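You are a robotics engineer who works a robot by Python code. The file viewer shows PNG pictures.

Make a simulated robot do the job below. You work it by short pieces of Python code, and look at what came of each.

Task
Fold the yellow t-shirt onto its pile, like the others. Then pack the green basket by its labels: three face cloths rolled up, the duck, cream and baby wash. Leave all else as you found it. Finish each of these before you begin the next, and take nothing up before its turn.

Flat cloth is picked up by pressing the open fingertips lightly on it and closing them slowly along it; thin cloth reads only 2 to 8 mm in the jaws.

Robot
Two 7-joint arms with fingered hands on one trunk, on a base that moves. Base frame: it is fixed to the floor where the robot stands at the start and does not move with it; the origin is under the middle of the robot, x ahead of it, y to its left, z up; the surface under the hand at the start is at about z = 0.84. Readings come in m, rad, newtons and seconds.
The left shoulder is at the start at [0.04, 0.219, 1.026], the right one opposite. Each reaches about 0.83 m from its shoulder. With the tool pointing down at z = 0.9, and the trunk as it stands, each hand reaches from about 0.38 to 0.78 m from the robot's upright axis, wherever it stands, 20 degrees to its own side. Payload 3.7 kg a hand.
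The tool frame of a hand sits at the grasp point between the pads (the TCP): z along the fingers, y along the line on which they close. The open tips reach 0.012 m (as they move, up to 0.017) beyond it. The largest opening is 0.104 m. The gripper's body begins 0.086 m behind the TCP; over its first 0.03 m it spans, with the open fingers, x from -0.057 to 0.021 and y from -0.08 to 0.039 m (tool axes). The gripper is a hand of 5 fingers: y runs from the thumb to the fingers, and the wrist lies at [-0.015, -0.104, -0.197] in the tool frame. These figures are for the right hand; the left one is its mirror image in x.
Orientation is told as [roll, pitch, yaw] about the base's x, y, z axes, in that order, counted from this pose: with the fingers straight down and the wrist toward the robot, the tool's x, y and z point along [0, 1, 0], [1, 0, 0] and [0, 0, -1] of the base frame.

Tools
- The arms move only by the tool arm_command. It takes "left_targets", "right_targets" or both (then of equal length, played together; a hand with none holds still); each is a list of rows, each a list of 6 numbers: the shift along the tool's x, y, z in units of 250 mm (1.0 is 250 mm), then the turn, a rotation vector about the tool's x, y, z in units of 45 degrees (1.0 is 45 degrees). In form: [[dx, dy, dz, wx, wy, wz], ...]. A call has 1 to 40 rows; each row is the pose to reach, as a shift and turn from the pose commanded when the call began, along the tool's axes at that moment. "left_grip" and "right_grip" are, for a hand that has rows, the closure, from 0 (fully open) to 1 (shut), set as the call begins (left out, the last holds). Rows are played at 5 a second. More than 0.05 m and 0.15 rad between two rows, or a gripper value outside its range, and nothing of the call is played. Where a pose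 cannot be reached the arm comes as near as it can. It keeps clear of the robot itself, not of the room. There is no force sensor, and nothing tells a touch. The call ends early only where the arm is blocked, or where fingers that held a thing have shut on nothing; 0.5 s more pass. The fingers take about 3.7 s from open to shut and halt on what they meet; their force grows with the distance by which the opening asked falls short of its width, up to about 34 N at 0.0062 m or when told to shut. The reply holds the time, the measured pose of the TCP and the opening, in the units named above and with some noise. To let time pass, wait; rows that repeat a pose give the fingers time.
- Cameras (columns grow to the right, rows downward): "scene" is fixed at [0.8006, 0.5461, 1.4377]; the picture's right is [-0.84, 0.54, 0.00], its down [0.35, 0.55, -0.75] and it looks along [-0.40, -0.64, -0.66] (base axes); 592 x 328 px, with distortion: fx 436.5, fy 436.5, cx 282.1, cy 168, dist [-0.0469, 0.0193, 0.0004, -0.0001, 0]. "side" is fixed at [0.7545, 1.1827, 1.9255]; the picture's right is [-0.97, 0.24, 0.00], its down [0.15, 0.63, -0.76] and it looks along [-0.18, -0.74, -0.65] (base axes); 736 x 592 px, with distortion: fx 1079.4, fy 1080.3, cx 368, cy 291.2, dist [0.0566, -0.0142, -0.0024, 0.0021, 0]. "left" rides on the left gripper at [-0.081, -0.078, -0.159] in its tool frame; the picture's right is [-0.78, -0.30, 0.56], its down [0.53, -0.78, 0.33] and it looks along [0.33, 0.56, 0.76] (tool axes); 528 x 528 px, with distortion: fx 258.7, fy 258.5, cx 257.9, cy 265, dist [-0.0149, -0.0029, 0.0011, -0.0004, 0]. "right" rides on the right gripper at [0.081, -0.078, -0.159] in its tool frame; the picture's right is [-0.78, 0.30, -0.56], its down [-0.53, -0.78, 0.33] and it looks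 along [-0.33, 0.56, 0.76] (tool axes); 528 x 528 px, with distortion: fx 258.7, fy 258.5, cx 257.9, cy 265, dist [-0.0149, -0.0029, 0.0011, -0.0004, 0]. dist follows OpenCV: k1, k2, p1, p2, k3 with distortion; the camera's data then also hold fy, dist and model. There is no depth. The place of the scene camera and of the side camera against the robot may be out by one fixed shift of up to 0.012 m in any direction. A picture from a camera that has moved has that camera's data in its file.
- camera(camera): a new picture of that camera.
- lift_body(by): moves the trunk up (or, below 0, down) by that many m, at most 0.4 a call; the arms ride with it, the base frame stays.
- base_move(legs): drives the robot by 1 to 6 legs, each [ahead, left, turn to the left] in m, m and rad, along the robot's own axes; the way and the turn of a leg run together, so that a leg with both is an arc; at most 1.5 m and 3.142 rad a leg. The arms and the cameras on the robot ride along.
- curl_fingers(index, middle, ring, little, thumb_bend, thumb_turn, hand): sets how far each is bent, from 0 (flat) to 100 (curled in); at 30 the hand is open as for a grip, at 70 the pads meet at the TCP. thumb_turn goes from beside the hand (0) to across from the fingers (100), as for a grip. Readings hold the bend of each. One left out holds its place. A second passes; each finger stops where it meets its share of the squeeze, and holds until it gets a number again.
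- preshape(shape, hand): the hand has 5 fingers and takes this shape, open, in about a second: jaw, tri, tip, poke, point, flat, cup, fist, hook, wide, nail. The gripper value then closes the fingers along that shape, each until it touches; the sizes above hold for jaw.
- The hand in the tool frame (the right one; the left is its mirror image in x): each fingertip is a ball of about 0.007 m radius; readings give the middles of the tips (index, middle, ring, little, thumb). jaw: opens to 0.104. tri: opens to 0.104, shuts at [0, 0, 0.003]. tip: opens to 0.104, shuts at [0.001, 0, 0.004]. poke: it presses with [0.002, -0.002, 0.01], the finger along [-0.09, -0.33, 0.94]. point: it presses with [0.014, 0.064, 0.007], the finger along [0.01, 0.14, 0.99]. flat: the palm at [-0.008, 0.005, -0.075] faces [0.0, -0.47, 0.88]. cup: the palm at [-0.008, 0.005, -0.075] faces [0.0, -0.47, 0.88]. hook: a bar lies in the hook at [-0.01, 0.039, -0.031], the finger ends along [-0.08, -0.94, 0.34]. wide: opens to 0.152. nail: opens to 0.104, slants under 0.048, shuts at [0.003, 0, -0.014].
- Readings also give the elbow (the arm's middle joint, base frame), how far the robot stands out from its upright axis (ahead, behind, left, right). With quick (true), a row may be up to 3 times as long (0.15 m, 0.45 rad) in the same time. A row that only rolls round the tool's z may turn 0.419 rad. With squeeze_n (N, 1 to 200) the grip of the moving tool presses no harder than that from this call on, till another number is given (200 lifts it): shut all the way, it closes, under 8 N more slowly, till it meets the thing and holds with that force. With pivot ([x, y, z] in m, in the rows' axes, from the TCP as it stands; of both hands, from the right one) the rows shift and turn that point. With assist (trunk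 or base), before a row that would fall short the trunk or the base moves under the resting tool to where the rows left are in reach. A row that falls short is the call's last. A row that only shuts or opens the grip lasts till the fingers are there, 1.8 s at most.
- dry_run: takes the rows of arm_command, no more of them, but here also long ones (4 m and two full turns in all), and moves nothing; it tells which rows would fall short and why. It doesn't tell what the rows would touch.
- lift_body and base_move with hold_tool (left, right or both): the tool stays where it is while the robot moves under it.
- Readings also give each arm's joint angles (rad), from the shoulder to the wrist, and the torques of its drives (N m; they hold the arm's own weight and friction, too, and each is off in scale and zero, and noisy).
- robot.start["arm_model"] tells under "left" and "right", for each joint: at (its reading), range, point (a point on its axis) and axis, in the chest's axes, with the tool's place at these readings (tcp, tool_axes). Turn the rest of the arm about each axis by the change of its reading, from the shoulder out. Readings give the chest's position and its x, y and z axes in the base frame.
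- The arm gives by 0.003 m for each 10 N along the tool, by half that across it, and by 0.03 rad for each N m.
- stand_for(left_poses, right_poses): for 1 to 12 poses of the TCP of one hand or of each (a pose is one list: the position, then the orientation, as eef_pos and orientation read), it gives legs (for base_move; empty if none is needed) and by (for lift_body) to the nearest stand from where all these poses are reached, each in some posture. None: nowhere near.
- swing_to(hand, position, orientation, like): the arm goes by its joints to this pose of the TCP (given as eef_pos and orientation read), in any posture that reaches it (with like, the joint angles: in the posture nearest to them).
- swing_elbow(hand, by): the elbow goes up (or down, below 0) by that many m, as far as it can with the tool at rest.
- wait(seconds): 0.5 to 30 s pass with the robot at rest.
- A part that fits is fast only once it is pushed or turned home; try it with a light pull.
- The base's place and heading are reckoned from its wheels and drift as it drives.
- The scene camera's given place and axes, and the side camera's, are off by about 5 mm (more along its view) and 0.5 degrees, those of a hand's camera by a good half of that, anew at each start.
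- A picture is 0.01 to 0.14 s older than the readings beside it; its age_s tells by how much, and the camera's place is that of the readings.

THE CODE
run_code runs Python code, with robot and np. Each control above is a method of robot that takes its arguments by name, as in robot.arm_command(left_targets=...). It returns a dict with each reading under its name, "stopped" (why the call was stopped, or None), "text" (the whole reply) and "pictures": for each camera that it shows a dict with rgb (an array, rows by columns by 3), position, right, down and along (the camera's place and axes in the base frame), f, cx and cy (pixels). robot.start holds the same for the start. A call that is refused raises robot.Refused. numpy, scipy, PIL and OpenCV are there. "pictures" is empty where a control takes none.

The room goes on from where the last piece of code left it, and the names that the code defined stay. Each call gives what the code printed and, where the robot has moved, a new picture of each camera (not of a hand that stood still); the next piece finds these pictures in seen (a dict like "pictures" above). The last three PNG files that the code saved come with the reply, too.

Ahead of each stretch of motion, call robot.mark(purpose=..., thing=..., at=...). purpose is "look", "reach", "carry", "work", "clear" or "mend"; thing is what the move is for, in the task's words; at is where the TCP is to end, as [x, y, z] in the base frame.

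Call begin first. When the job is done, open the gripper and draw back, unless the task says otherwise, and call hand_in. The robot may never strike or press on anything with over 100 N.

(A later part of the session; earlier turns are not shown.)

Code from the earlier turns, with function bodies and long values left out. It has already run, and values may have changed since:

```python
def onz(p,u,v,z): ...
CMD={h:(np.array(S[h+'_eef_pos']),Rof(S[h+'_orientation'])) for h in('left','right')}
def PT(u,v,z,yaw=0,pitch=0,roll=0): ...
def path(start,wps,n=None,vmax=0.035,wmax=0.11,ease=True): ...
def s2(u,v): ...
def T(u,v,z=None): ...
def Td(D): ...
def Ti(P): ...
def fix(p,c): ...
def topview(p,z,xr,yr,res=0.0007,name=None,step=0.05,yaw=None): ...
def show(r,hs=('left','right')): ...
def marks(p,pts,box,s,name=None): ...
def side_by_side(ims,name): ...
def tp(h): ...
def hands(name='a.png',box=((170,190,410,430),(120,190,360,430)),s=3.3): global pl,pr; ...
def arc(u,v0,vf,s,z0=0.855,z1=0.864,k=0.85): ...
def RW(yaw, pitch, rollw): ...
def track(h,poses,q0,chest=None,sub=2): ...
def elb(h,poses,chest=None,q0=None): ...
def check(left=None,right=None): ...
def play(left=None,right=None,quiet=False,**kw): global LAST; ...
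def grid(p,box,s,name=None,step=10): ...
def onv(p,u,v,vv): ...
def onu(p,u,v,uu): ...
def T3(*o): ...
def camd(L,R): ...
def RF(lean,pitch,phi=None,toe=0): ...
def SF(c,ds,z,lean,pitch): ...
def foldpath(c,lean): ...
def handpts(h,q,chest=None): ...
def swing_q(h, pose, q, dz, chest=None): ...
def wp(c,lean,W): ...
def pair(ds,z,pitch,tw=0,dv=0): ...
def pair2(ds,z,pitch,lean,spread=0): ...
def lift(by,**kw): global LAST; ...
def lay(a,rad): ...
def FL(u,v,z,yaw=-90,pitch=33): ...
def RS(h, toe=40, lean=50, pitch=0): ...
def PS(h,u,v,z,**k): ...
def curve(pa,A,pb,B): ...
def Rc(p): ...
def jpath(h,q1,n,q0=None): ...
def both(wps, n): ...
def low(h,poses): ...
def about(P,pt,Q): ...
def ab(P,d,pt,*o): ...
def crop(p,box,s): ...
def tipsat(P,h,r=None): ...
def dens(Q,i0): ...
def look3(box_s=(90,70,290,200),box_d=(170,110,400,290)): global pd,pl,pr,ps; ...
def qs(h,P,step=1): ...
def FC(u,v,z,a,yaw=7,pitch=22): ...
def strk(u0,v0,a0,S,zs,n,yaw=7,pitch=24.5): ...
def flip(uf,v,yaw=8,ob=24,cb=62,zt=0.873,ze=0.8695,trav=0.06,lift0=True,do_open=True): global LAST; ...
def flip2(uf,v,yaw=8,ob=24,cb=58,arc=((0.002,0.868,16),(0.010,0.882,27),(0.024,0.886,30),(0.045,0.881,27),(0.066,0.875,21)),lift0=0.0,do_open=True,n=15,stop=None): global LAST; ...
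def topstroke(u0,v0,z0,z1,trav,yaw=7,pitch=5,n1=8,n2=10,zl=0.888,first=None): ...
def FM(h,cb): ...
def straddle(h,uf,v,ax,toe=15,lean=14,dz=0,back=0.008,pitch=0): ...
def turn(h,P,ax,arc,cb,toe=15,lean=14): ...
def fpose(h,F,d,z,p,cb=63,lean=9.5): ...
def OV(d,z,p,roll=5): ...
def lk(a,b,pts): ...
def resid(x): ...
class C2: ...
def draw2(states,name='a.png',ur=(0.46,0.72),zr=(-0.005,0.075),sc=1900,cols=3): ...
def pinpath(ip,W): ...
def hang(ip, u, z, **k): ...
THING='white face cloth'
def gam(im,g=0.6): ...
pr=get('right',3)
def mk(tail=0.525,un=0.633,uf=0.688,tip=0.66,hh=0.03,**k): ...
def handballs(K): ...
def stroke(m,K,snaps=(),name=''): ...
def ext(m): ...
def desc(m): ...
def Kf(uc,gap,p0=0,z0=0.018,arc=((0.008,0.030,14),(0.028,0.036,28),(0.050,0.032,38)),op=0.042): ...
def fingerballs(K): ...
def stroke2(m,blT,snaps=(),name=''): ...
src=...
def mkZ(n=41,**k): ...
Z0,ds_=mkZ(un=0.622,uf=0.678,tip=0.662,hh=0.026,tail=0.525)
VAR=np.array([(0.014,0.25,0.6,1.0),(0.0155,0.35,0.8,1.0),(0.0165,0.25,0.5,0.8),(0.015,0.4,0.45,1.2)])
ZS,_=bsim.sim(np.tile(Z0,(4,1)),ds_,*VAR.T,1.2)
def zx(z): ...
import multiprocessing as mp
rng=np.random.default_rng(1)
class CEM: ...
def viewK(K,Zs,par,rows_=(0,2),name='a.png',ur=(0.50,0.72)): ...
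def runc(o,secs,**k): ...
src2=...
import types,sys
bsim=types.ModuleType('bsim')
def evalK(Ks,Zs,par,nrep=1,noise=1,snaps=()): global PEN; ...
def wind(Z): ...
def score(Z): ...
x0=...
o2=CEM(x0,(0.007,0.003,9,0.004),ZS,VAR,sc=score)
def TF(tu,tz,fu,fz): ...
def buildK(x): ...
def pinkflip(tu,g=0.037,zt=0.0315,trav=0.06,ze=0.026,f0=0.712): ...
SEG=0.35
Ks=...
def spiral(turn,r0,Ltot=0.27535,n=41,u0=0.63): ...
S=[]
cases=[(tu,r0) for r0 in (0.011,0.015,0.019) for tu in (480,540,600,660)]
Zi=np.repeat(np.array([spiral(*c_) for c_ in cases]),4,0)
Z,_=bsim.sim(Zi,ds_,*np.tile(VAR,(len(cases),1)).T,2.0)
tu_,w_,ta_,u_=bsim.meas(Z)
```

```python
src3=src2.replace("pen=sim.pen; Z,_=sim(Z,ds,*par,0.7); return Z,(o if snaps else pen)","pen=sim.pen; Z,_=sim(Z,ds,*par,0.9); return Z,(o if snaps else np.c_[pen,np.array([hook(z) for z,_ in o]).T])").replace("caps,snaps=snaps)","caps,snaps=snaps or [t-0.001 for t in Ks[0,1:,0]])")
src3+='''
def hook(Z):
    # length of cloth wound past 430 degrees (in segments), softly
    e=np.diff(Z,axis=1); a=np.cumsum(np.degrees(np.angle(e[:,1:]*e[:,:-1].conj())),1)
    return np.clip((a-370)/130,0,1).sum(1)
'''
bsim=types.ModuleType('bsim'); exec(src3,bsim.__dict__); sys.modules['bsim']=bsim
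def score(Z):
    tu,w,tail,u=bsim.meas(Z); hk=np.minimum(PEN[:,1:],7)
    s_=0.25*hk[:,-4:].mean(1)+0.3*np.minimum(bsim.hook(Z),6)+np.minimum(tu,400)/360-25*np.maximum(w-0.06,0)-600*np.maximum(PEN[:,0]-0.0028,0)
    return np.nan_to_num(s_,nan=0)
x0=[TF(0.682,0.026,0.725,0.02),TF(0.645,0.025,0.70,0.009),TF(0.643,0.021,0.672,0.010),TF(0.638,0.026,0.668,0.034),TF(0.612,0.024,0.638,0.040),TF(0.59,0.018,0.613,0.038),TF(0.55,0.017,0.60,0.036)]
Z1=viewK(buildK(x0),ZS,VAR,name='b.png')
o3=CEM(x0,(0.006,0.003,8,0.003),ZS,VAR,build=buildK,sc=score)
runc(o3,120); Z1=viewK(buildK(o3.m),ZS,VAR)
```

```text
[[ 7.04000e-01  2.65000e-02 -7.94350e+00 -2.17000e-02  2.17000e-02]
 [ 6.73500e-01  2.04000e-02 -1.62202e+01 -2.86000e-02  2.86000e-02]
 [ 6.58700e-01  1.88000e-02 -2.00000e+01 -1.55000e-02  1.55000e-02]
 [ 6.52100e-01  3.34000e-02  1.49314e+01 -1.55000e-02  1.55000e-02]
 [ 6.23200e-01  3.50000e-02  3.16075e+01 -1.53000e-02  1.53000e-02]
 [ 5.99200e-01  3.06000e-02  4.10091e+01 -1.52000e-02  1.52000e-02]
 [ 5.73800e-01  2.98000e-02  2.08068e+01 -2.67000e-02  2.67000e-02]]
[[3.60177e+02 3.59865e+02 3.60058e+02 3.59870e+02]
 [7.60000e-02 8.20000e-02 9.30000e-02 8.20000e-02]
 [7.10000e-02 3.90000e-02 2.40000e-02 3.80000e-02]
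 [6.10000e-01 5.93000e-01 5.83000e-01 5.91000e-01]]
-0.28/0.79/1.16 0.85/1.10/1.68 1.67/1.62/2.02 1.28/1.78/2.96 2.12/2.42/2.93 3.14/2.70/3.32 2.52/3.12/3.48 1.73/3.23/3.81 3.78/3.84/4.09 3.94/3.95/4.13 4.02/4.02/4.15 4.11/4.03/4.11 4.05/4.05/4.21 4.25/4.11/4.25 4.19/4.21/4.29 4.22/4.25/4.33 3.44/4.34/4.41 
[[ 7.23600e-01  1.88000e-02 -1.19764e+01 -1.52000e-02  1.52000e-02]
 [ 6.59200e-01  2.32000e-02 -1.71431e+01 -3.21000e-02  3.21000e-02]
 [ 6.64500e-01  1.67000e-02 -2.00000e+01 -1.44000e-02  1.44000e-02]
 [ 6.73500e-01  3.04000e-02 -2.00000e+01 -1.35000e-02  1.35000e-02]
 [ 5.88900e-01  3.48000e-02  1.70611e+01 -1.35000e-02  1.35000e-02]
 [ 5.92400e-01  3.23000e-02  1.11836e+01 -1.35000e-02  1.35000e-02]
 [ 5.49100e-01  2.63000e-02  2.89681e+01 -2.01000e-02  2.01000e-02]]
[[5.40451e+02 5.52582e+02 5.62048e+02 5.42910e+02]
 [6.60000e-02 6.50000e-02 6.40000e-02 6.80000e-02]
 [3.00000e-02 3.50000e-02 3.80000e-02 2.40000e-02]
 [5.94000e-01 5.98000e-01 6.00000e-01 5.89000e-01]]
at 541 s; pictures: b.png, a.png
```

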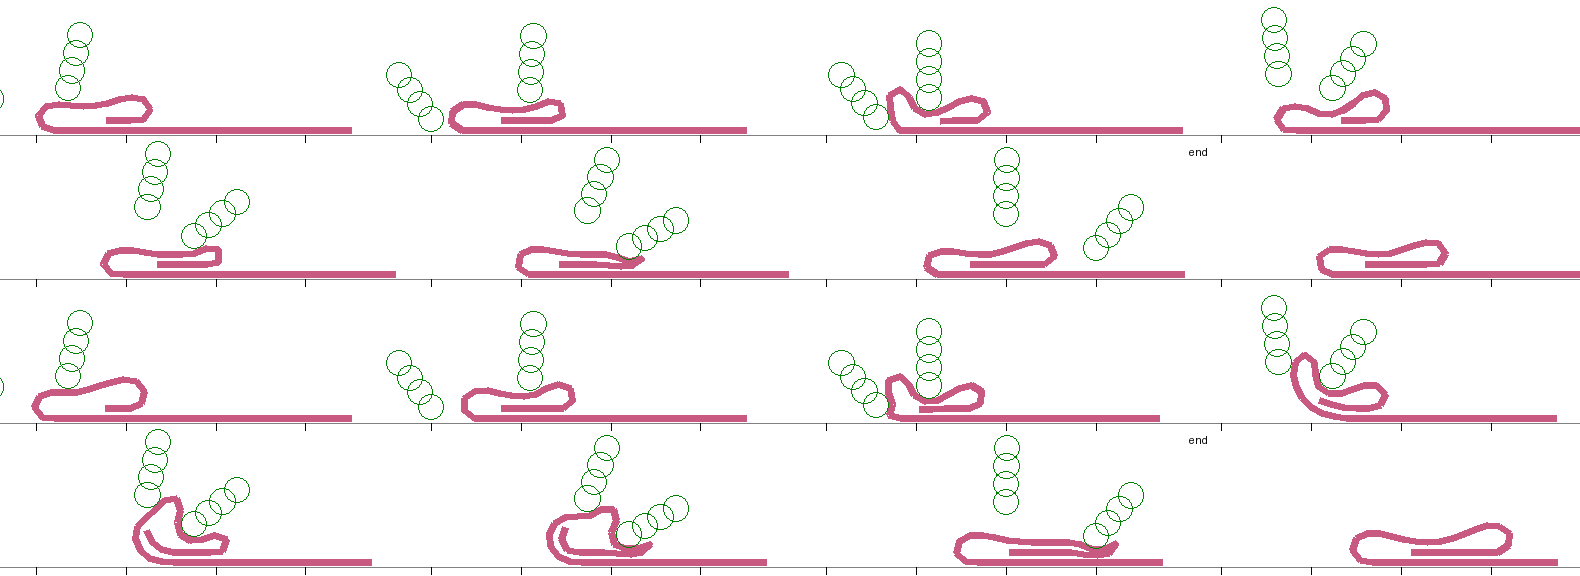

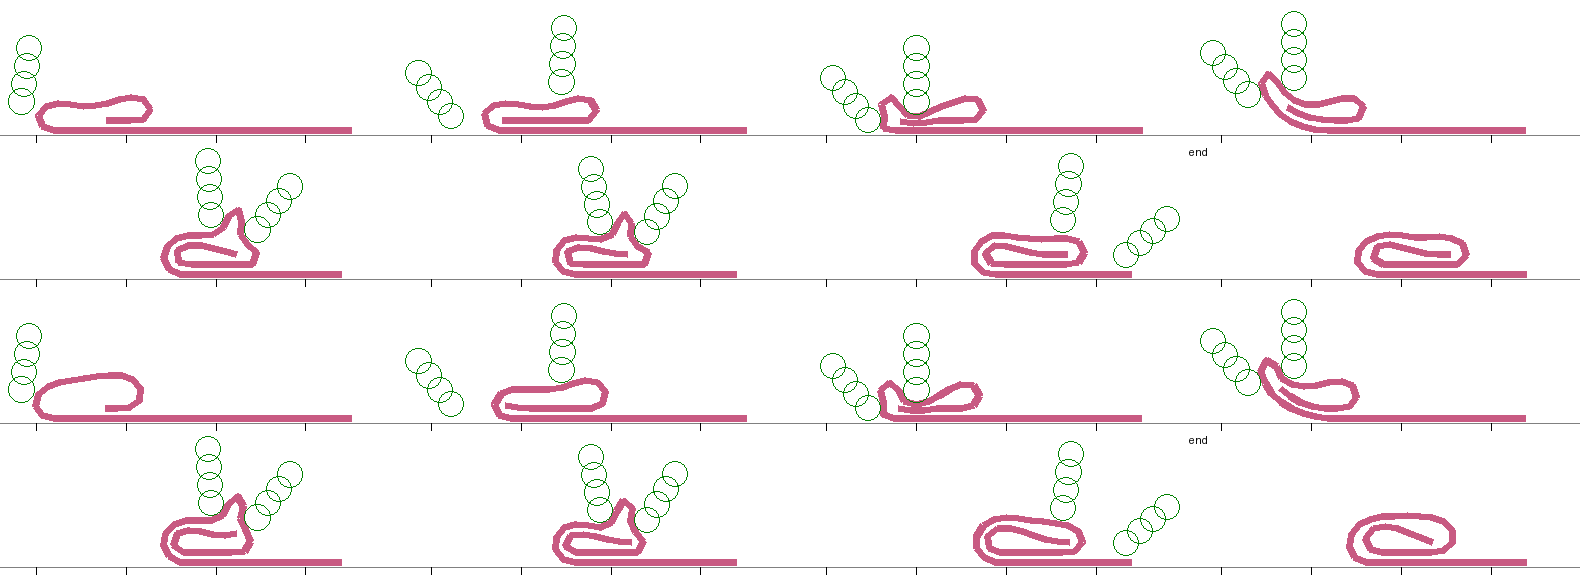

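```python
SEG=0.8
xA=o3.m.copy()
Z,_=evalK([buildK(xA)]*2,ZS,VAR,nrep=3); print(np.round(bsim.meas(Z[:12]),3))
xB=[(0.690,0.0195,-20,0.020),(0.660,0.0195,-20,0.020),(0.658,0.017,-20,0.0135),(0.660,0.031,-15,0.0135),(0.590,0.034,18,0.0135),(0.552,0.028,28,0.022)]
xC=[(0.700,0.032,0,0.0135),(0.650,0.031,0,0.0135),(0.668,0.020,-20,0.024),(0.662,0.017,-20,0.0135),(0.665,0.031,-15,0.0135),(0.590,0.034,18,0.0135),(0.552,0.028,28,0.022)]
Z1=viewK(buildK(xB),ZS,VAR,name='a.png'); Z1=viewK(buildK(xC),ZS,VAR,name='b.png')
```

```text
[[-3.20000e-02  5.57645e+02  5.70960e+02  5.45320e+02  5.59952e+02
   5.59585e+02  5.63283e+02  5.54435e+02  3.60041e+02  5.57276e+02
   5.64376e+02  5.53627e+02]
 [ 9.30000e-02  6.50000e-02  6.20000e-02  6.80000e-02  6.70000e-02
   6.50000e-02  6.50000e-02  6.60000e-02  8.60000e-02  6.50000e-02
   6.40000e-02  6.70000e-02]
 [ 1.80000e-02  3.90000e-02  4.90000e-02  2.40000e-02  4.50000e-02
   4.20000e-02  3.80000e-02  3.70000e-02  2.60000e-02  3.90000e-02
   4.10000e-02  3.60000e-02]
 [ 5.73000e-01  6.04000e-01  6.08000e-01  5.91000e-01  5.84000e-01
   6.02000e-01  5.95000e-01  5.99000e-01  5.79000e-01  6.03000e-01
   5.96000e-01  5.99000e-01]]
[[ 6.90e-01  1.95e-02 -2.00e+01 -2.00e-02  2.00e-02]
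 [ 6.60e-01  1.95e-02 -2.00e+01 -2.00e-02  2.00e-02]
 [ 6.58e-01  1.70e-02 -2.00e+01 -1.35e-02  1.35e-02]
 [ 6.60e-01  3.10e-02 -1.50e+01 -1.35e-02  1.35e-02]
 [ 5.90e-01  3.40e-02  1.80e+01 -1.35e-02  1.35e-02]
 [ 5.52e-01  2.80e-02  2.80e+01 -2.20e-02  2.20e-02]]
[[1.80012e+02 1.80127e+02 3.60374e+02 1.80031e+02]
 [7.80000e-02 7.90000e-02 6.60000e-02 9.20000e-02]
 [1.20000e-01 1.16000e-01 1.06000e-01 9.10000e-02]
 [6.43000e-01 6.40000e-01 6.24000e-01 6.22000e-01]]
[[ 7.00e-01  3.20e-02  0.00e+00 -1.35e-02  1.35e-02]
 [ 6.50e-01  3.10e-02  0.00e+00 -1.35e-02  1.35e-02]
 [ 6.68e-01  2.00e-02 -2.00e+01 -2.40e-02  2.40e-02]
 [ 6.62e-01  1.70e-02 -2.00e+01 -1.35e-02  1.35e-02]
 [ 6.65e-01  3.10e-02 -1.50e+01 -1.35e-02  1.35e-02]
 [ 5.90e-01  3.40e-02  1.80e+01 -1.35e-02  1.35e-02]
 [ 5.52e-01  2.80e-02  2.80e+01 -2.20e-02  2.20e-02]]
[[3.60196e+02 3.59807e+02 3.59978e+02 3.59777e+02]
 [8.60000e-02 8.10000e-02 8.20000e-02 8.40000e-02]
 [4.60000e-02 4.30000e-02 5.50000e-02 3.80000e-02]
 [6.01000e-01 6.08000e-01 6.26000e-01 5.99000e-01]]
at 541 s; pictures: a.png, b.png
```

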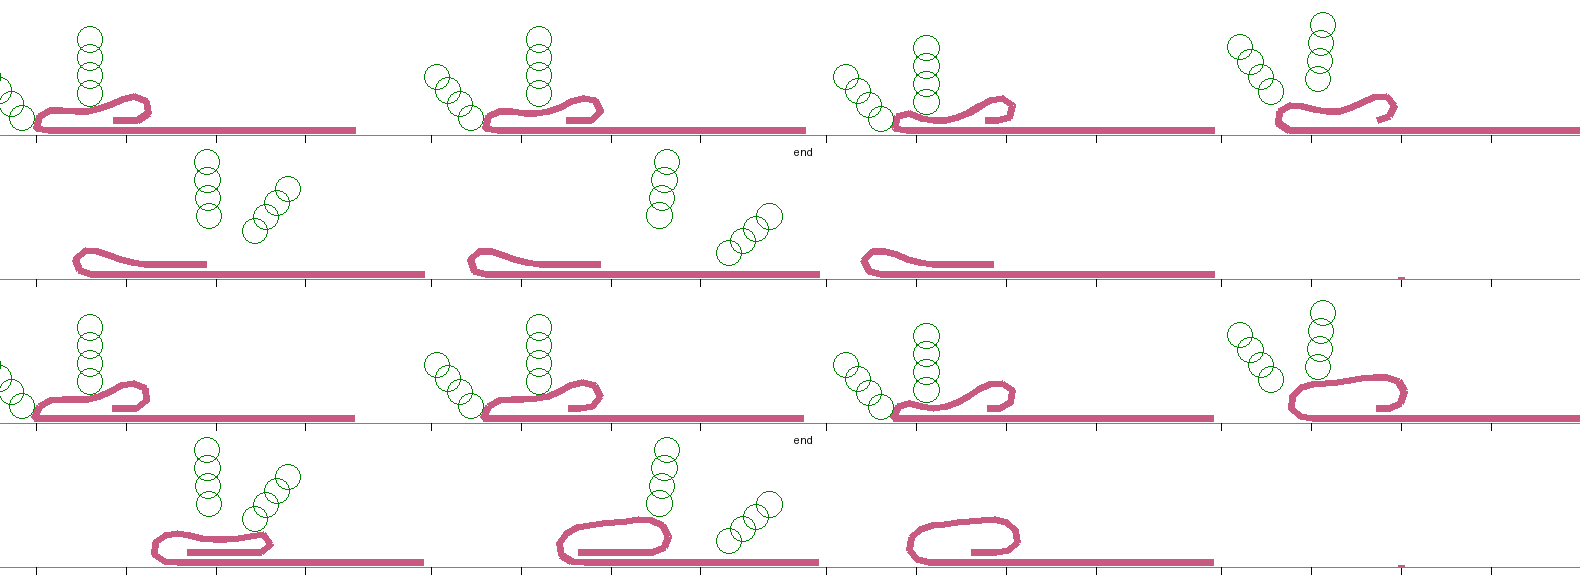

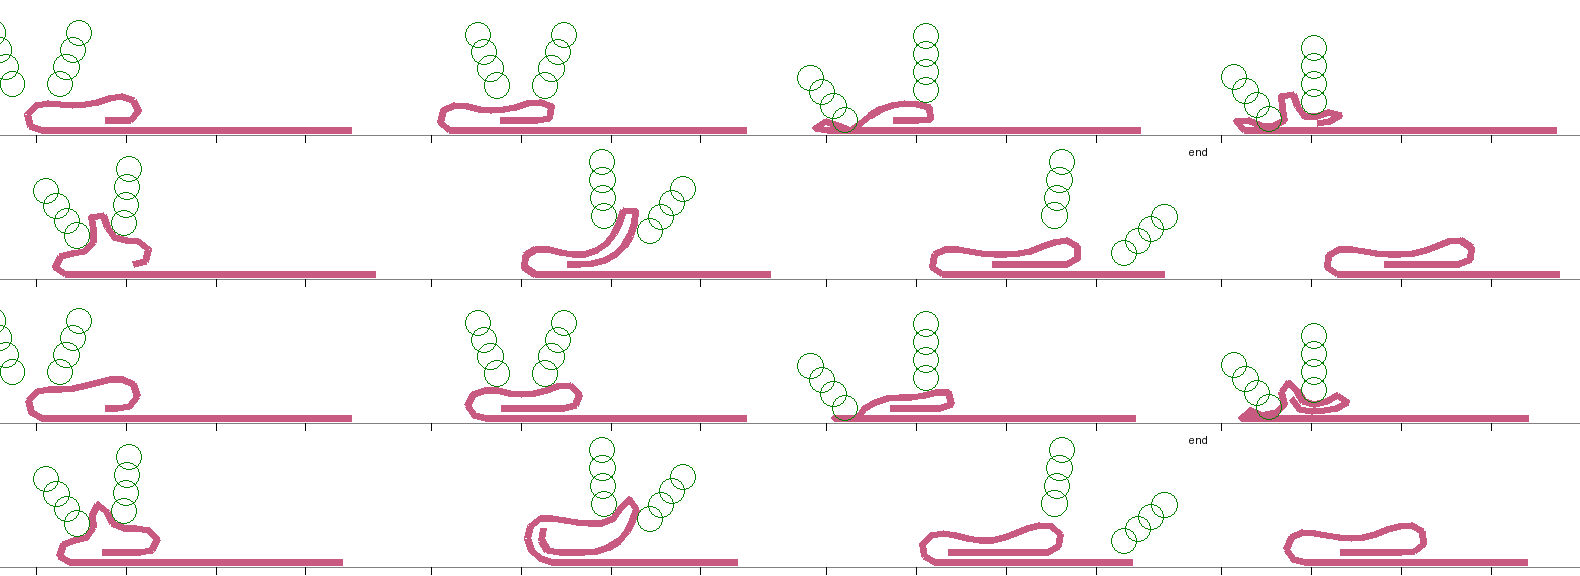

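```python
def thp(tu,tz,p,g):
    a=np.radians(p); P=complex(tu,tz)+g*np.exp(1j*a)-0.0035*(-1j*np.exp(1j*a)); return (P.real,P.imag,p,g)
def buildD(x):
    z1,u2,z2,u3,z3,du4,z4,p4,u5,z5,p5,u6,z6,p6=x; g=0.023
    W=[thp(0.709,0.019,3,g),thp(0.69,z1,-6,g),thp(u2,z2,-20,g),thp(u3,z3,-20,0.0135),thp(u3+du4,z4,p4,0.0135),thp(u5,z5,p5,0.0135),thp(u6,z6,p6,0.022)]
    return buildK(W)
xD=[0.026,0.640,0.027,0.648,0.019,0.005,0.031,-15,0.578,0.028,17,0.535,0.016,28]
SEG=0.55
o4=CEM(xD,(0.002,0.005,0.0015,0.004,0.001,0.006,0.003,6,0.007,0.003,7,0.007,0.002,7),ZS,VAR,build=buildD,sc=score)
runc(o4,170,P=48,el=10,nrep=2); print(o4.m.round(4)); Z1=viewK(buildD(o4.m),ZS,VAR)
```

```text
1.84/2.25/2.98 3.39/3.34/3.53 3.07/3.23/3.57 3.16/3.48/3.87 3.84/3.89/3.97 3.83/3.81/3.97 4.00/4.00/4.05 3.98/3.93/3.99 3.31/3.87/3.94 3.92/3.96/4.03 4.07/4.08/4.11 4.03/4.03/4.05 3.74/3.98/4.04 4.05/4.06/4.10 
[ 2.05000e-02  6.41800e-01  2.23000e-02  6.40400e-01  1.34000e-02
 -1.81000e-02  3.57000e-02 -7.15430e+00  5.44800e-01  2.23000e-02
  2.70159e+01  5.25900e-01  1.29000e-02  1.80862e+01]
[[ 7.31800e-01  2.37000e-02  3.00000e+00 -2.30000e-02  2.30000e-02]
 [ 7.13200e-01  2.16000e-02 -6.00000e+00 -2.30000e-02  2.30000e-02]
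 [ 6.64600e-01  1.97000e-02 -2.00000e+01 -2.30000e-02  2.30000e-02]
 [ 6.54300e-01  1.64000e-02 -2.00000e+01 -1.35000e-02  1.35000e-02]
 [ 6.36100e-01  3.75000e-02 -7.15430e+00 -1.35000e-02  1.35000e-02]
 [ 5.55200e-01  3.16000e-02  2.70159e+01 -1.35000e-02  1.35000e-02]
 [ 5.45700e-01  2.37000e-02  1.80862e+01 -2.20000e-02  2.20000e-02]]
[[5.41432e+02 5.48968e+02 5.60929e+02 5.45374e+02]
 [6.70000e-02 6.70000e-02 6.70000e-02 6.80000e-02]
 [3.10000e-02 2.50000e-02 2.70000e-02 2.40000e-02]
 [5.77000e-01 5.81000e-01 5.81000e-01 5.80000e-01]]
at 541 s; pictures: a.png
```

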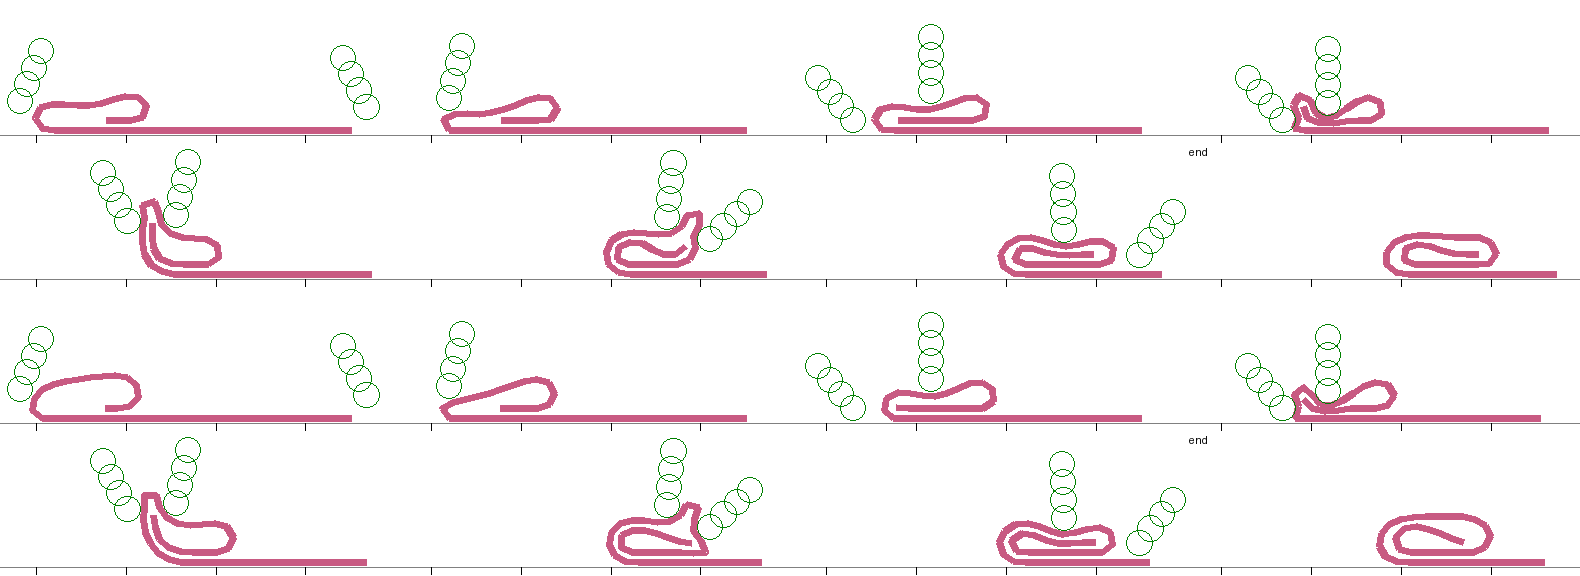

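```python
VR=-0.119; YR=4
def HP2(u,z,p,v=None,roll=5): return PT(u,VR if v is None else v,0.838+0.004+z,YR,p,roll)
L=path(CMD['left'],[PS('left',0.625,0.02,0.90,toe=30,lean=30,pitch=10),PS('left',0.55,0.09,1.03,toe=32,lean=32,pitch=0)],n=9)
R=path(CMD['right'],[PS('right',0.632,-0.256,0.895,toe=26,lean=26,pitch=12),PT(0.685,-0.18,0.935,-4,6,10)],n=9)
R2=path(R[-1],[HP2(0.722,0.07,4,v=-0.125),HP2(0.726,0.0237,3)],n=8)
R3=path(R2[-1],[HP2(0.705,0.0222,-6),HP2(0.658,0.0205,-20)],n=10)
print(camd([L[-1]]*len(R2+R3),R2+R3).min()); 
ok=check(L,R+R2+R3)
if ok:
    r=play(L,R,quiet=True)
    robot.mark(purpose='reach',thing=THING,at=list(map(float,R2[-1][0])))
    LAST=robot.preshape(shape='jaw',hand='right')
    r=play(None,R2[:5]+[R2[4]]*0,right_grip=0.70,squeeze_n=10)
    look3((110,60,310,190),(190,110,420,290))
```

```text
0.24
left elbow lowest [0.3664 0.3226 1.1043] last [0.3201 0.4164 1.2009] v range 0.3226 0.4164 wrist last [0.3993 0.134  1.1893] maxerr 0.0000 q [ 1.69  0.75 -1.65  2.12  0.83 -1.35  2.23]
right elbow lowest [ 0.2297 -0.4807  1.0672] last [ 0.3781 -0.3026  1.1112] v range -0.4816 -0.3026 wrist last [ 0.6289 -0.1532  1.0816] maxerr 0.0000 q [ 1.36  0.32 -1.47  0.92  1.29 -1.19  0.6 ]
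Traceback (most recent call last):
  File "code233", line 9, in <module>
    ok=check(L,R+R2+R3)
  File "code21", line 11, in check
    t=robot.dry_run(**kw)['text']; t='\n'.join(l for l in t.split('\n') if 'fingertips' not in l); print(t); return t.startswith('every')
      ~~~~~~~~~~~~~^^^^^^
Refused: give rows for one hand, or as many for the one as for the other
at 541 s; pictures: none, as the robot has not moved
```

```python
R3=path(R2[-1],[HP2(0.705,0.0222,-6),HP2(0.668,0.0205,-20)],n=10)
ok=check(L,R) and check(None,R+R2+R3)
if ok:
    r=play(L,R,quiet=True)
    robot.mark(purpose='reach',thing=THING,at=list(map(float,R2[-1][0])))
    LAST=robot.preshape(shape='jaw',hand='right')
    R2=path(CMD['right'],[HP2(0.715,0.075,4,v=-0.13),HP2(0.726,0.045,3)],n=13)
    r=play(None,R2,right_grip=0.70,squeeze_n=10)
    print(r['right_fingertips'],tipsat(CMD['right'],'right'))
    look3((110,60,310,190),(190,110,420,290))
```

```text
left elbow lowest [0.3664 0.3226 1.1043] last [0.3201 0.4164 1.2009] v range 0.3226 0.4164 wrist last [0.3993 0.134  1.1893] maxerr 0.0000 q [ 1.69  0.75 -1.65  2.12  0.83 -1.35  2.23]
right elbow lowest [ 0.2297 -0.4807  1.0672] last [ 0.3314 -0.4065  1.1239] v range -0.4816 -0.4065 wrist last [ 0.5579 -0.2202  1.1146] maxerr 0.0000 q [ 1.37  0.68 -1.45  1.44  0.9  -0.95  1.05]
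every row is in reach
right elbow lowest [ 0.2297 -0.4807  1.0672] last [ 0.3812 -0.2902  1.1119] v range -0.4816 -0.2902 wrist last [ 0.6389 -0.1532  1.0816] maxerr 0.0000 q [ 1.37  0.28 -1.46  0.83  1.31 -1.18  0.55]
every row is in reach
right T [ 0.7267 -0.1183  0.8868] err [ 0.0007  0.0007 -0.0002] ang [-0.1  0.1  0.1] w 0.0326 elbow [ 0.3704 -0.3218  1.112 ] 
   q [1.361, 0.393, -1.496, 1.051, 0.997, -0.867, 0.789] tau [17.25, 1.15, 5.21, 0.92, -0.37, 0.82, 0.07] 
   idx [0.0057, 0.0228, 0.0036] [ 0.7492 -0.1107  0.8849] th [-0.0001, -0.023, 0.0025] [ 0.7039 -0.1198  0.8831] [58.0, 58.0, 58.0, 58.0, 57.0, 100.0]
[[0.0057, 0.0228, 0.0036], [-0.0113, 0.0221, 0.0042], [-0.0276, 0.0225, 0.0], [-0.0422, 0.0255, -0.0116], [-0.0001, -0.023, 0.0025]] [[ 0.7485 -0.1114  0.8851]
 [ 0.749  -0.1283  0.883 ]
 [ 0.7505 -0.1449  0.8858]
 [ 0.754  -0.1602  0.8962]
 [ 0.7032 -0.1205  0.8833]]
at 549 s; pictures: scene, right, left, side, h.png, s.png
```

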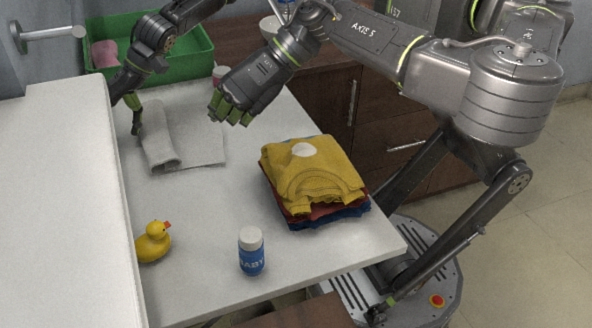

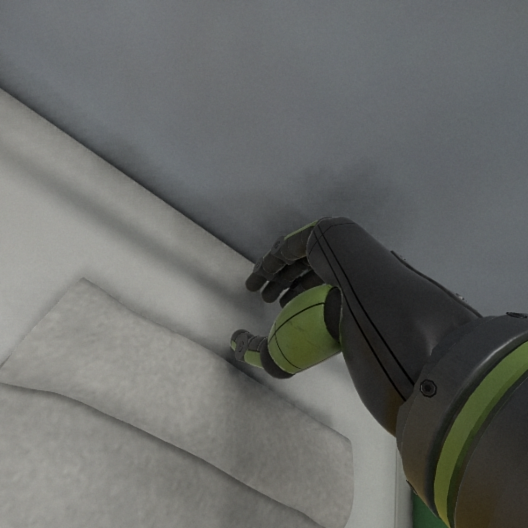

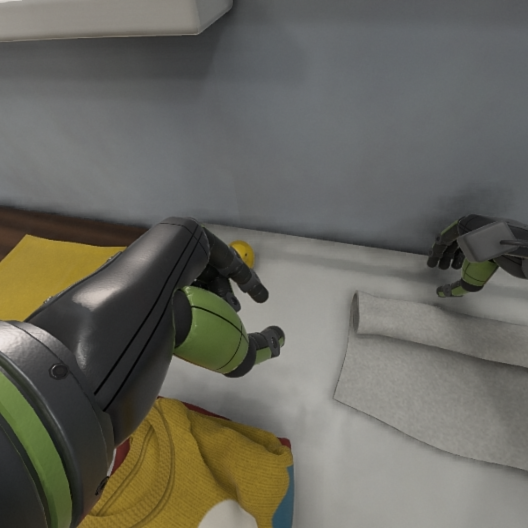

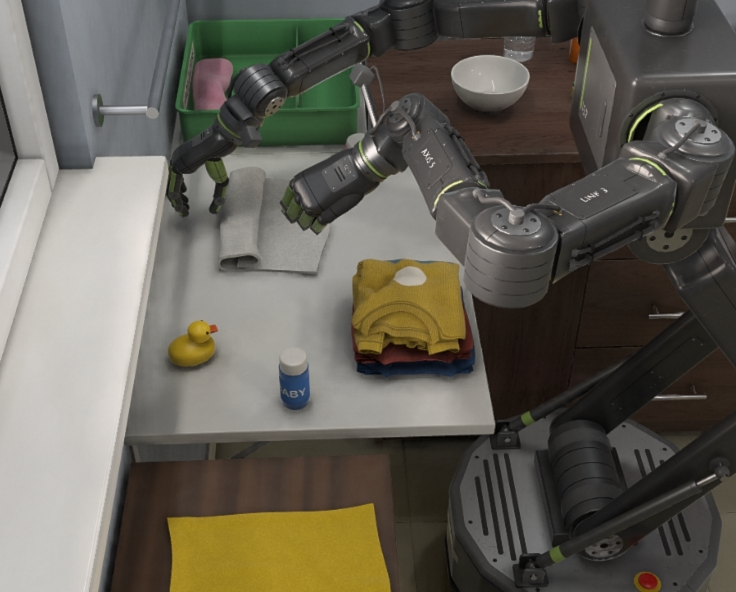

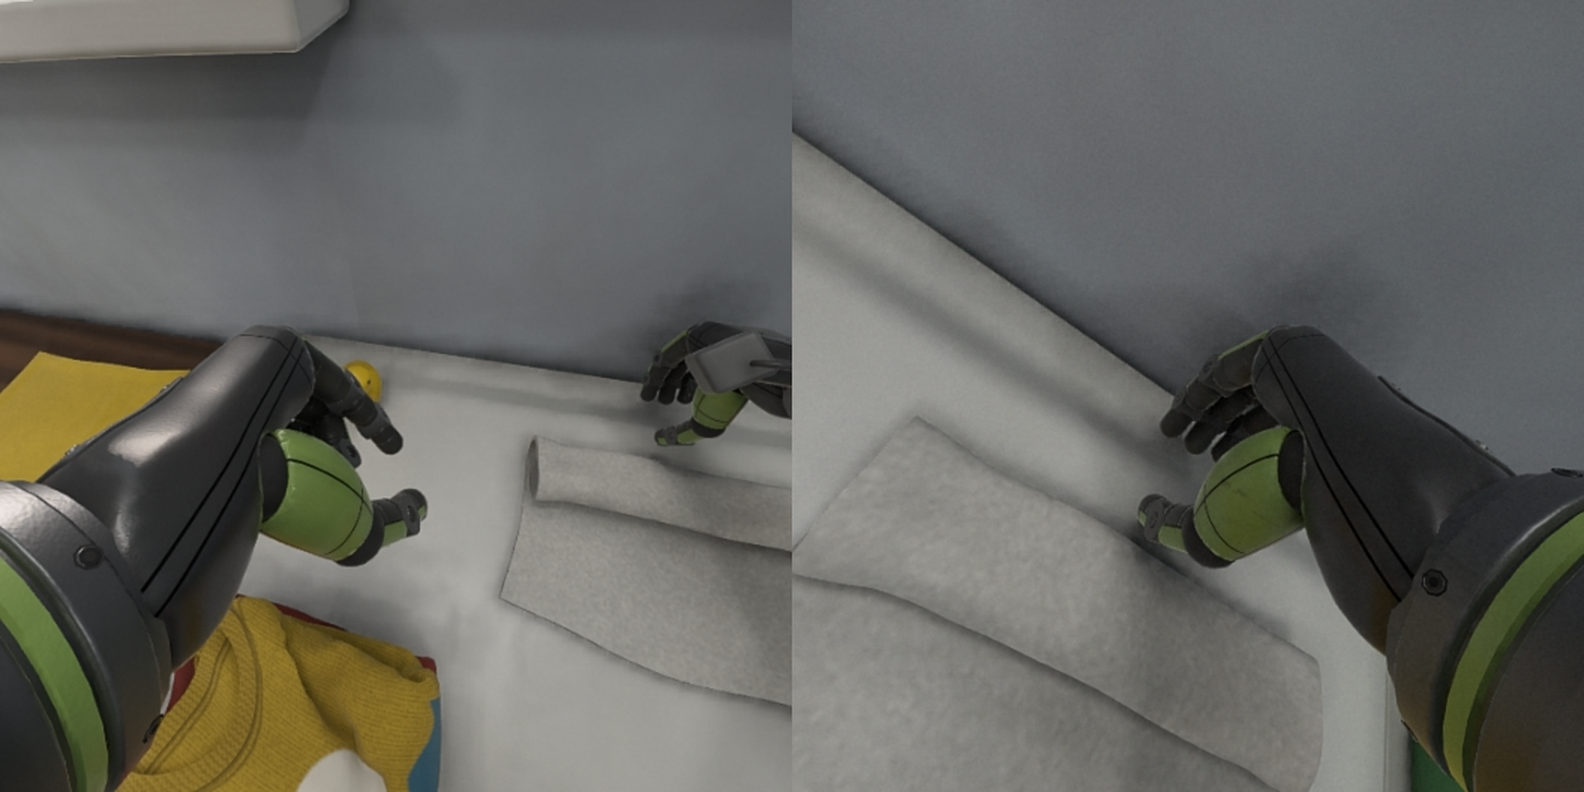

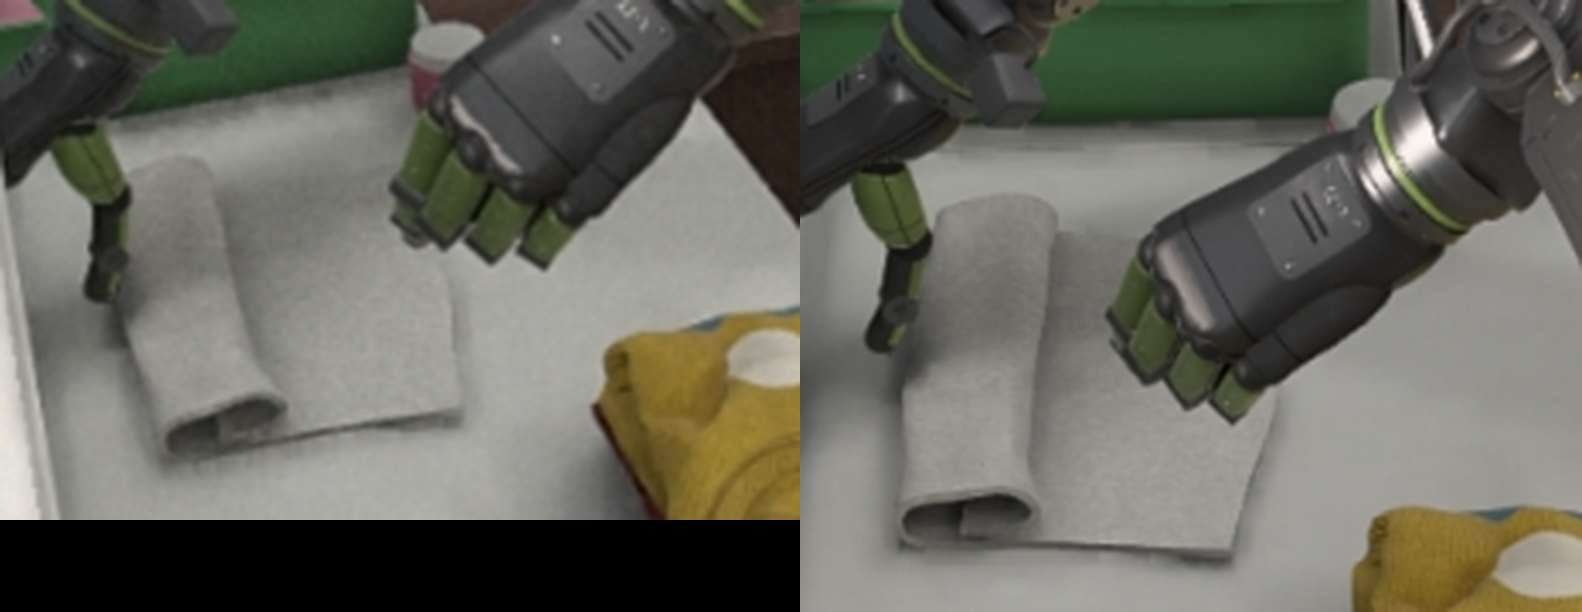

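```python
print(Ti(onz(pr,232,362,0.853)),Ti(onz(pr,195,457,0.853)))
robot.mark(purpose='work',thing=THING,at=list(map(float,HP2(0.668,0.0205,-20)[0])))
R=path(CMD['right'],[HP2(0.725,0.026,2),HP2(0.705,0.0232,-6),HP2(0.668,0.021,-20)],n=13)
print(np.array([tipsat(q,'right')[[1,4]][:,[0,2]].ravel() for q in R]).round(4))
r=play(None,R)
look3((110,60,310,190),(190,110,420,290))
```

```text
[ 0.696  -0.1309  0.853 ] [ 0.6319 -0.1323  0.853 ]
[[0.7488 0.8715 0.7029 0.8721]
 [0.7481 0.8638 0.7022 0.8649]
 [0.7459 0.862  0.7001 0.8643]
 [0.7408 0.8604 0.6951 0.8643]
 [0.7338 0.859  0.6883 0.8647]
 [0.7268 0.8577 0.6816 0.8651]
 [0.7205 0.8563 0.6756 0.8656]
 [0.7141 0.855  0.6697 0.866 ]
 [0.7081 0.8538 0.664  0.8665]
 [0.7024 0.8528 0.6588 0.867 ]
 [0.6972 0.8519 0.6541 0.8675]
 [0.6923 0.8512 0.6497 0.868 ]
 [0.6877 0.8506 0.6456 0.8685]]
right T [ 0.6686 -0.1179  0.8636] err [0.0006 0.0011 0.0006] ang [ 0.1 -0.1  0. ] w 0.0326 elbow [ 0.3788 -0.2917  1.1109] 
   q [1.361, 0.295, -1.438, 0.862, 1.286, -1.194, 0.555] tau [17.31, 0.97, 4.47, 1.19, -0.13, 0.48, 0.1] 
   idx [0.0057, 0.0228, 0.0036] [ 0.6885 -0.1104  0.853 ] th [-0.0001, -0.023, 0.0025] [ 0.6462 -0.1193  0.8691] [58.0, 58.0, 58.0, 58.0, 57.0, 100.0]
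at 552 s; pictures: scene, right, side, h.png, s.png
```

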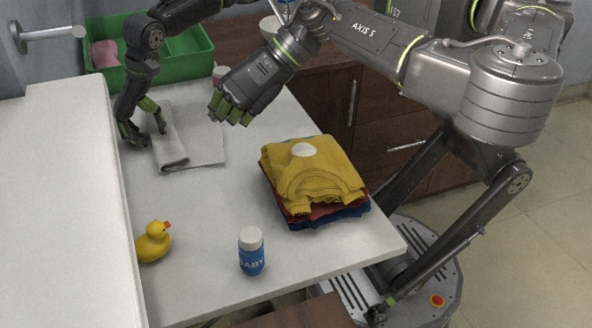

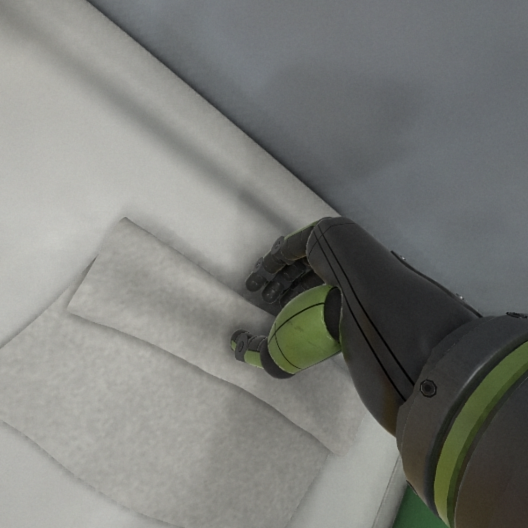

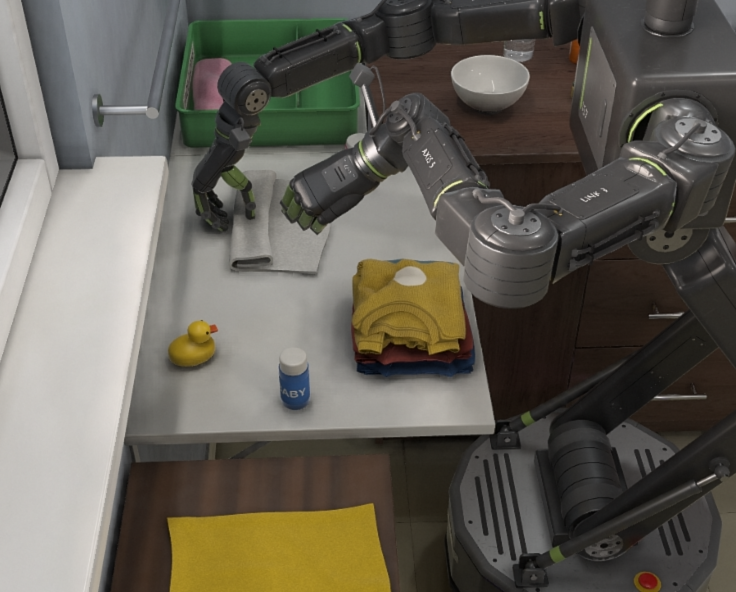

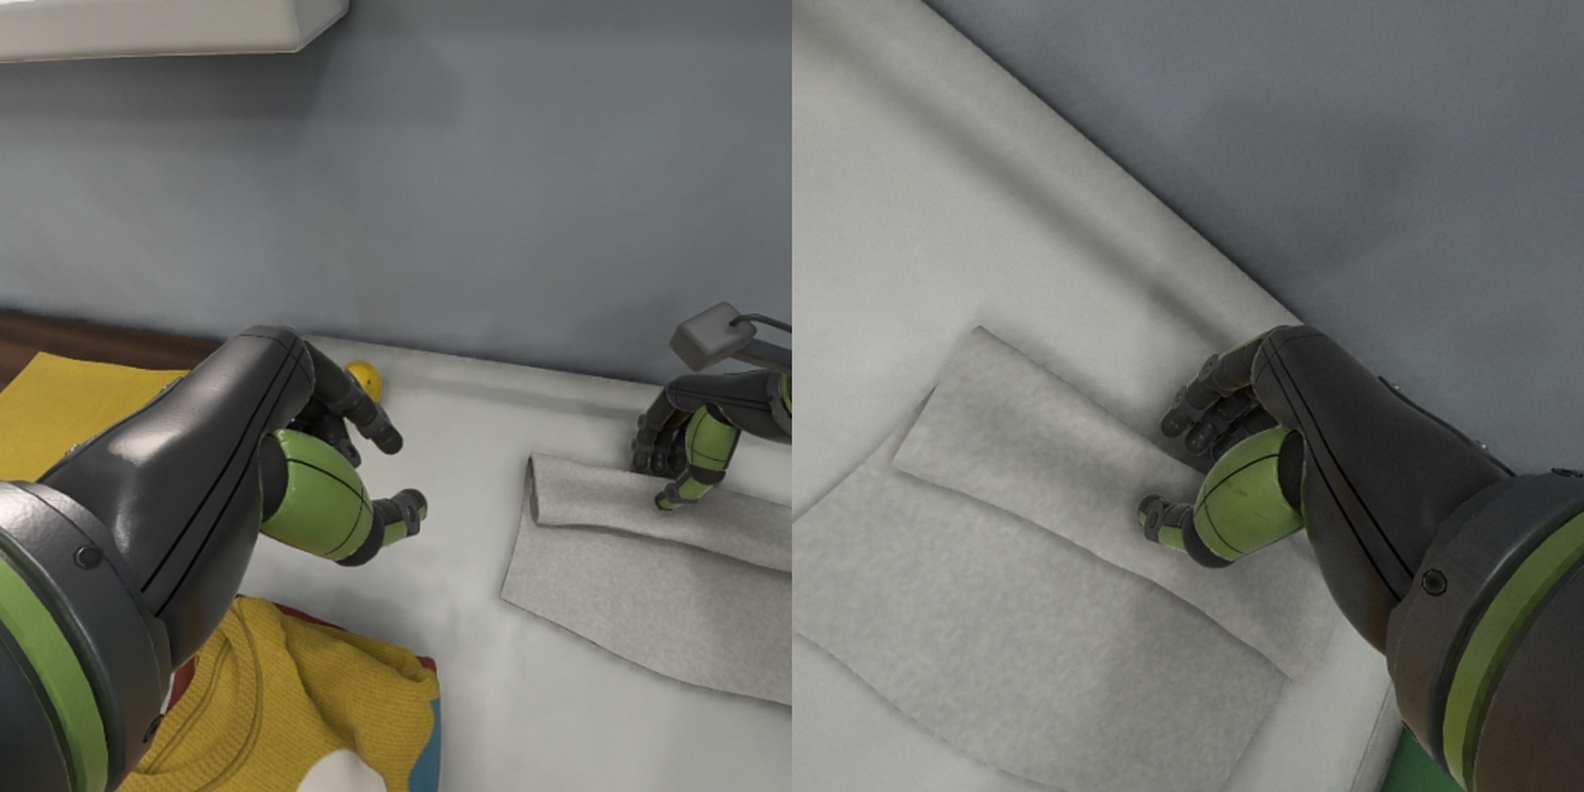

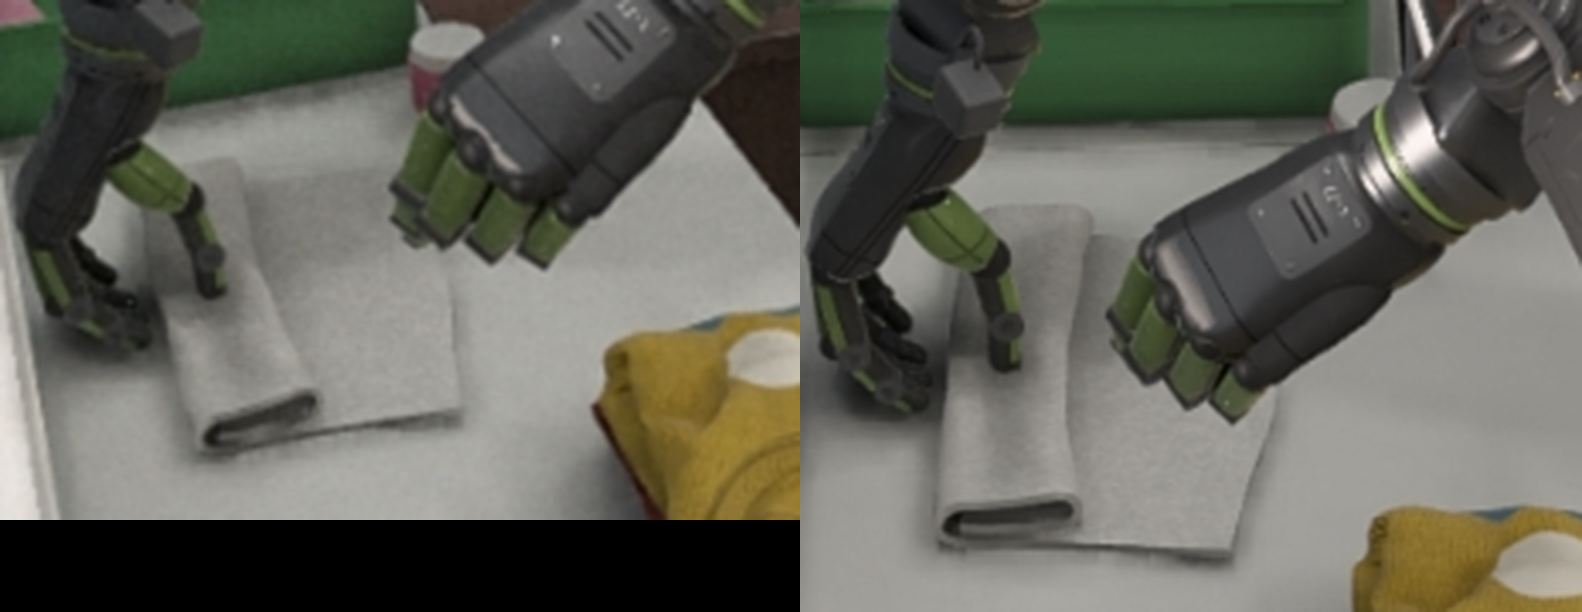

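```python
print(Ti(onz(pr,200,268,0.85)),Ti(onz(pr,240,292,0.85)),Ti(onz(pr,215,375,0.855)))
R=path(CMD['right'],[HP2(0.657,0.0178,-20)],n=4); R+=[R[-1]]*4
r=play(None,R,right_grip=1,squeeze_n=10)
look3((110,60,310,190),(190,110,420,290))
```

```text
[ 0.6746 -0.0686  0.85  ] [ 0.6763 -0.1053  0.85  ] [ 0.6148 -0.1207  0.855 ]
right T [ 0.6579 -0.118   0.8605] err [0.0009 0.001  0.0007] ang [ 0.1 -0.1  0. ] w 0.0 elbow [ 0.3762 -0.3043  1.1129] 
   q [1.368, 0.335, -1.485, 0.948, 1.304, -1.178, 0.611] tau [16.29, 0.33, 3.99, 0.48, -0.02, 0.42, 0.05] 
   idx [0.0064, 0.0034, 0.0037] [ 0.6596 -0.1112  0.8564] th [0.0001, -0.0128, 0.0048] [ 0.6443 -0.1185  0.8604] [69.0, 70.0, 72.0, 72.0, 70.0, 100.0]
at 554 s; pictures: scene, right, side, h.png, s.png
```

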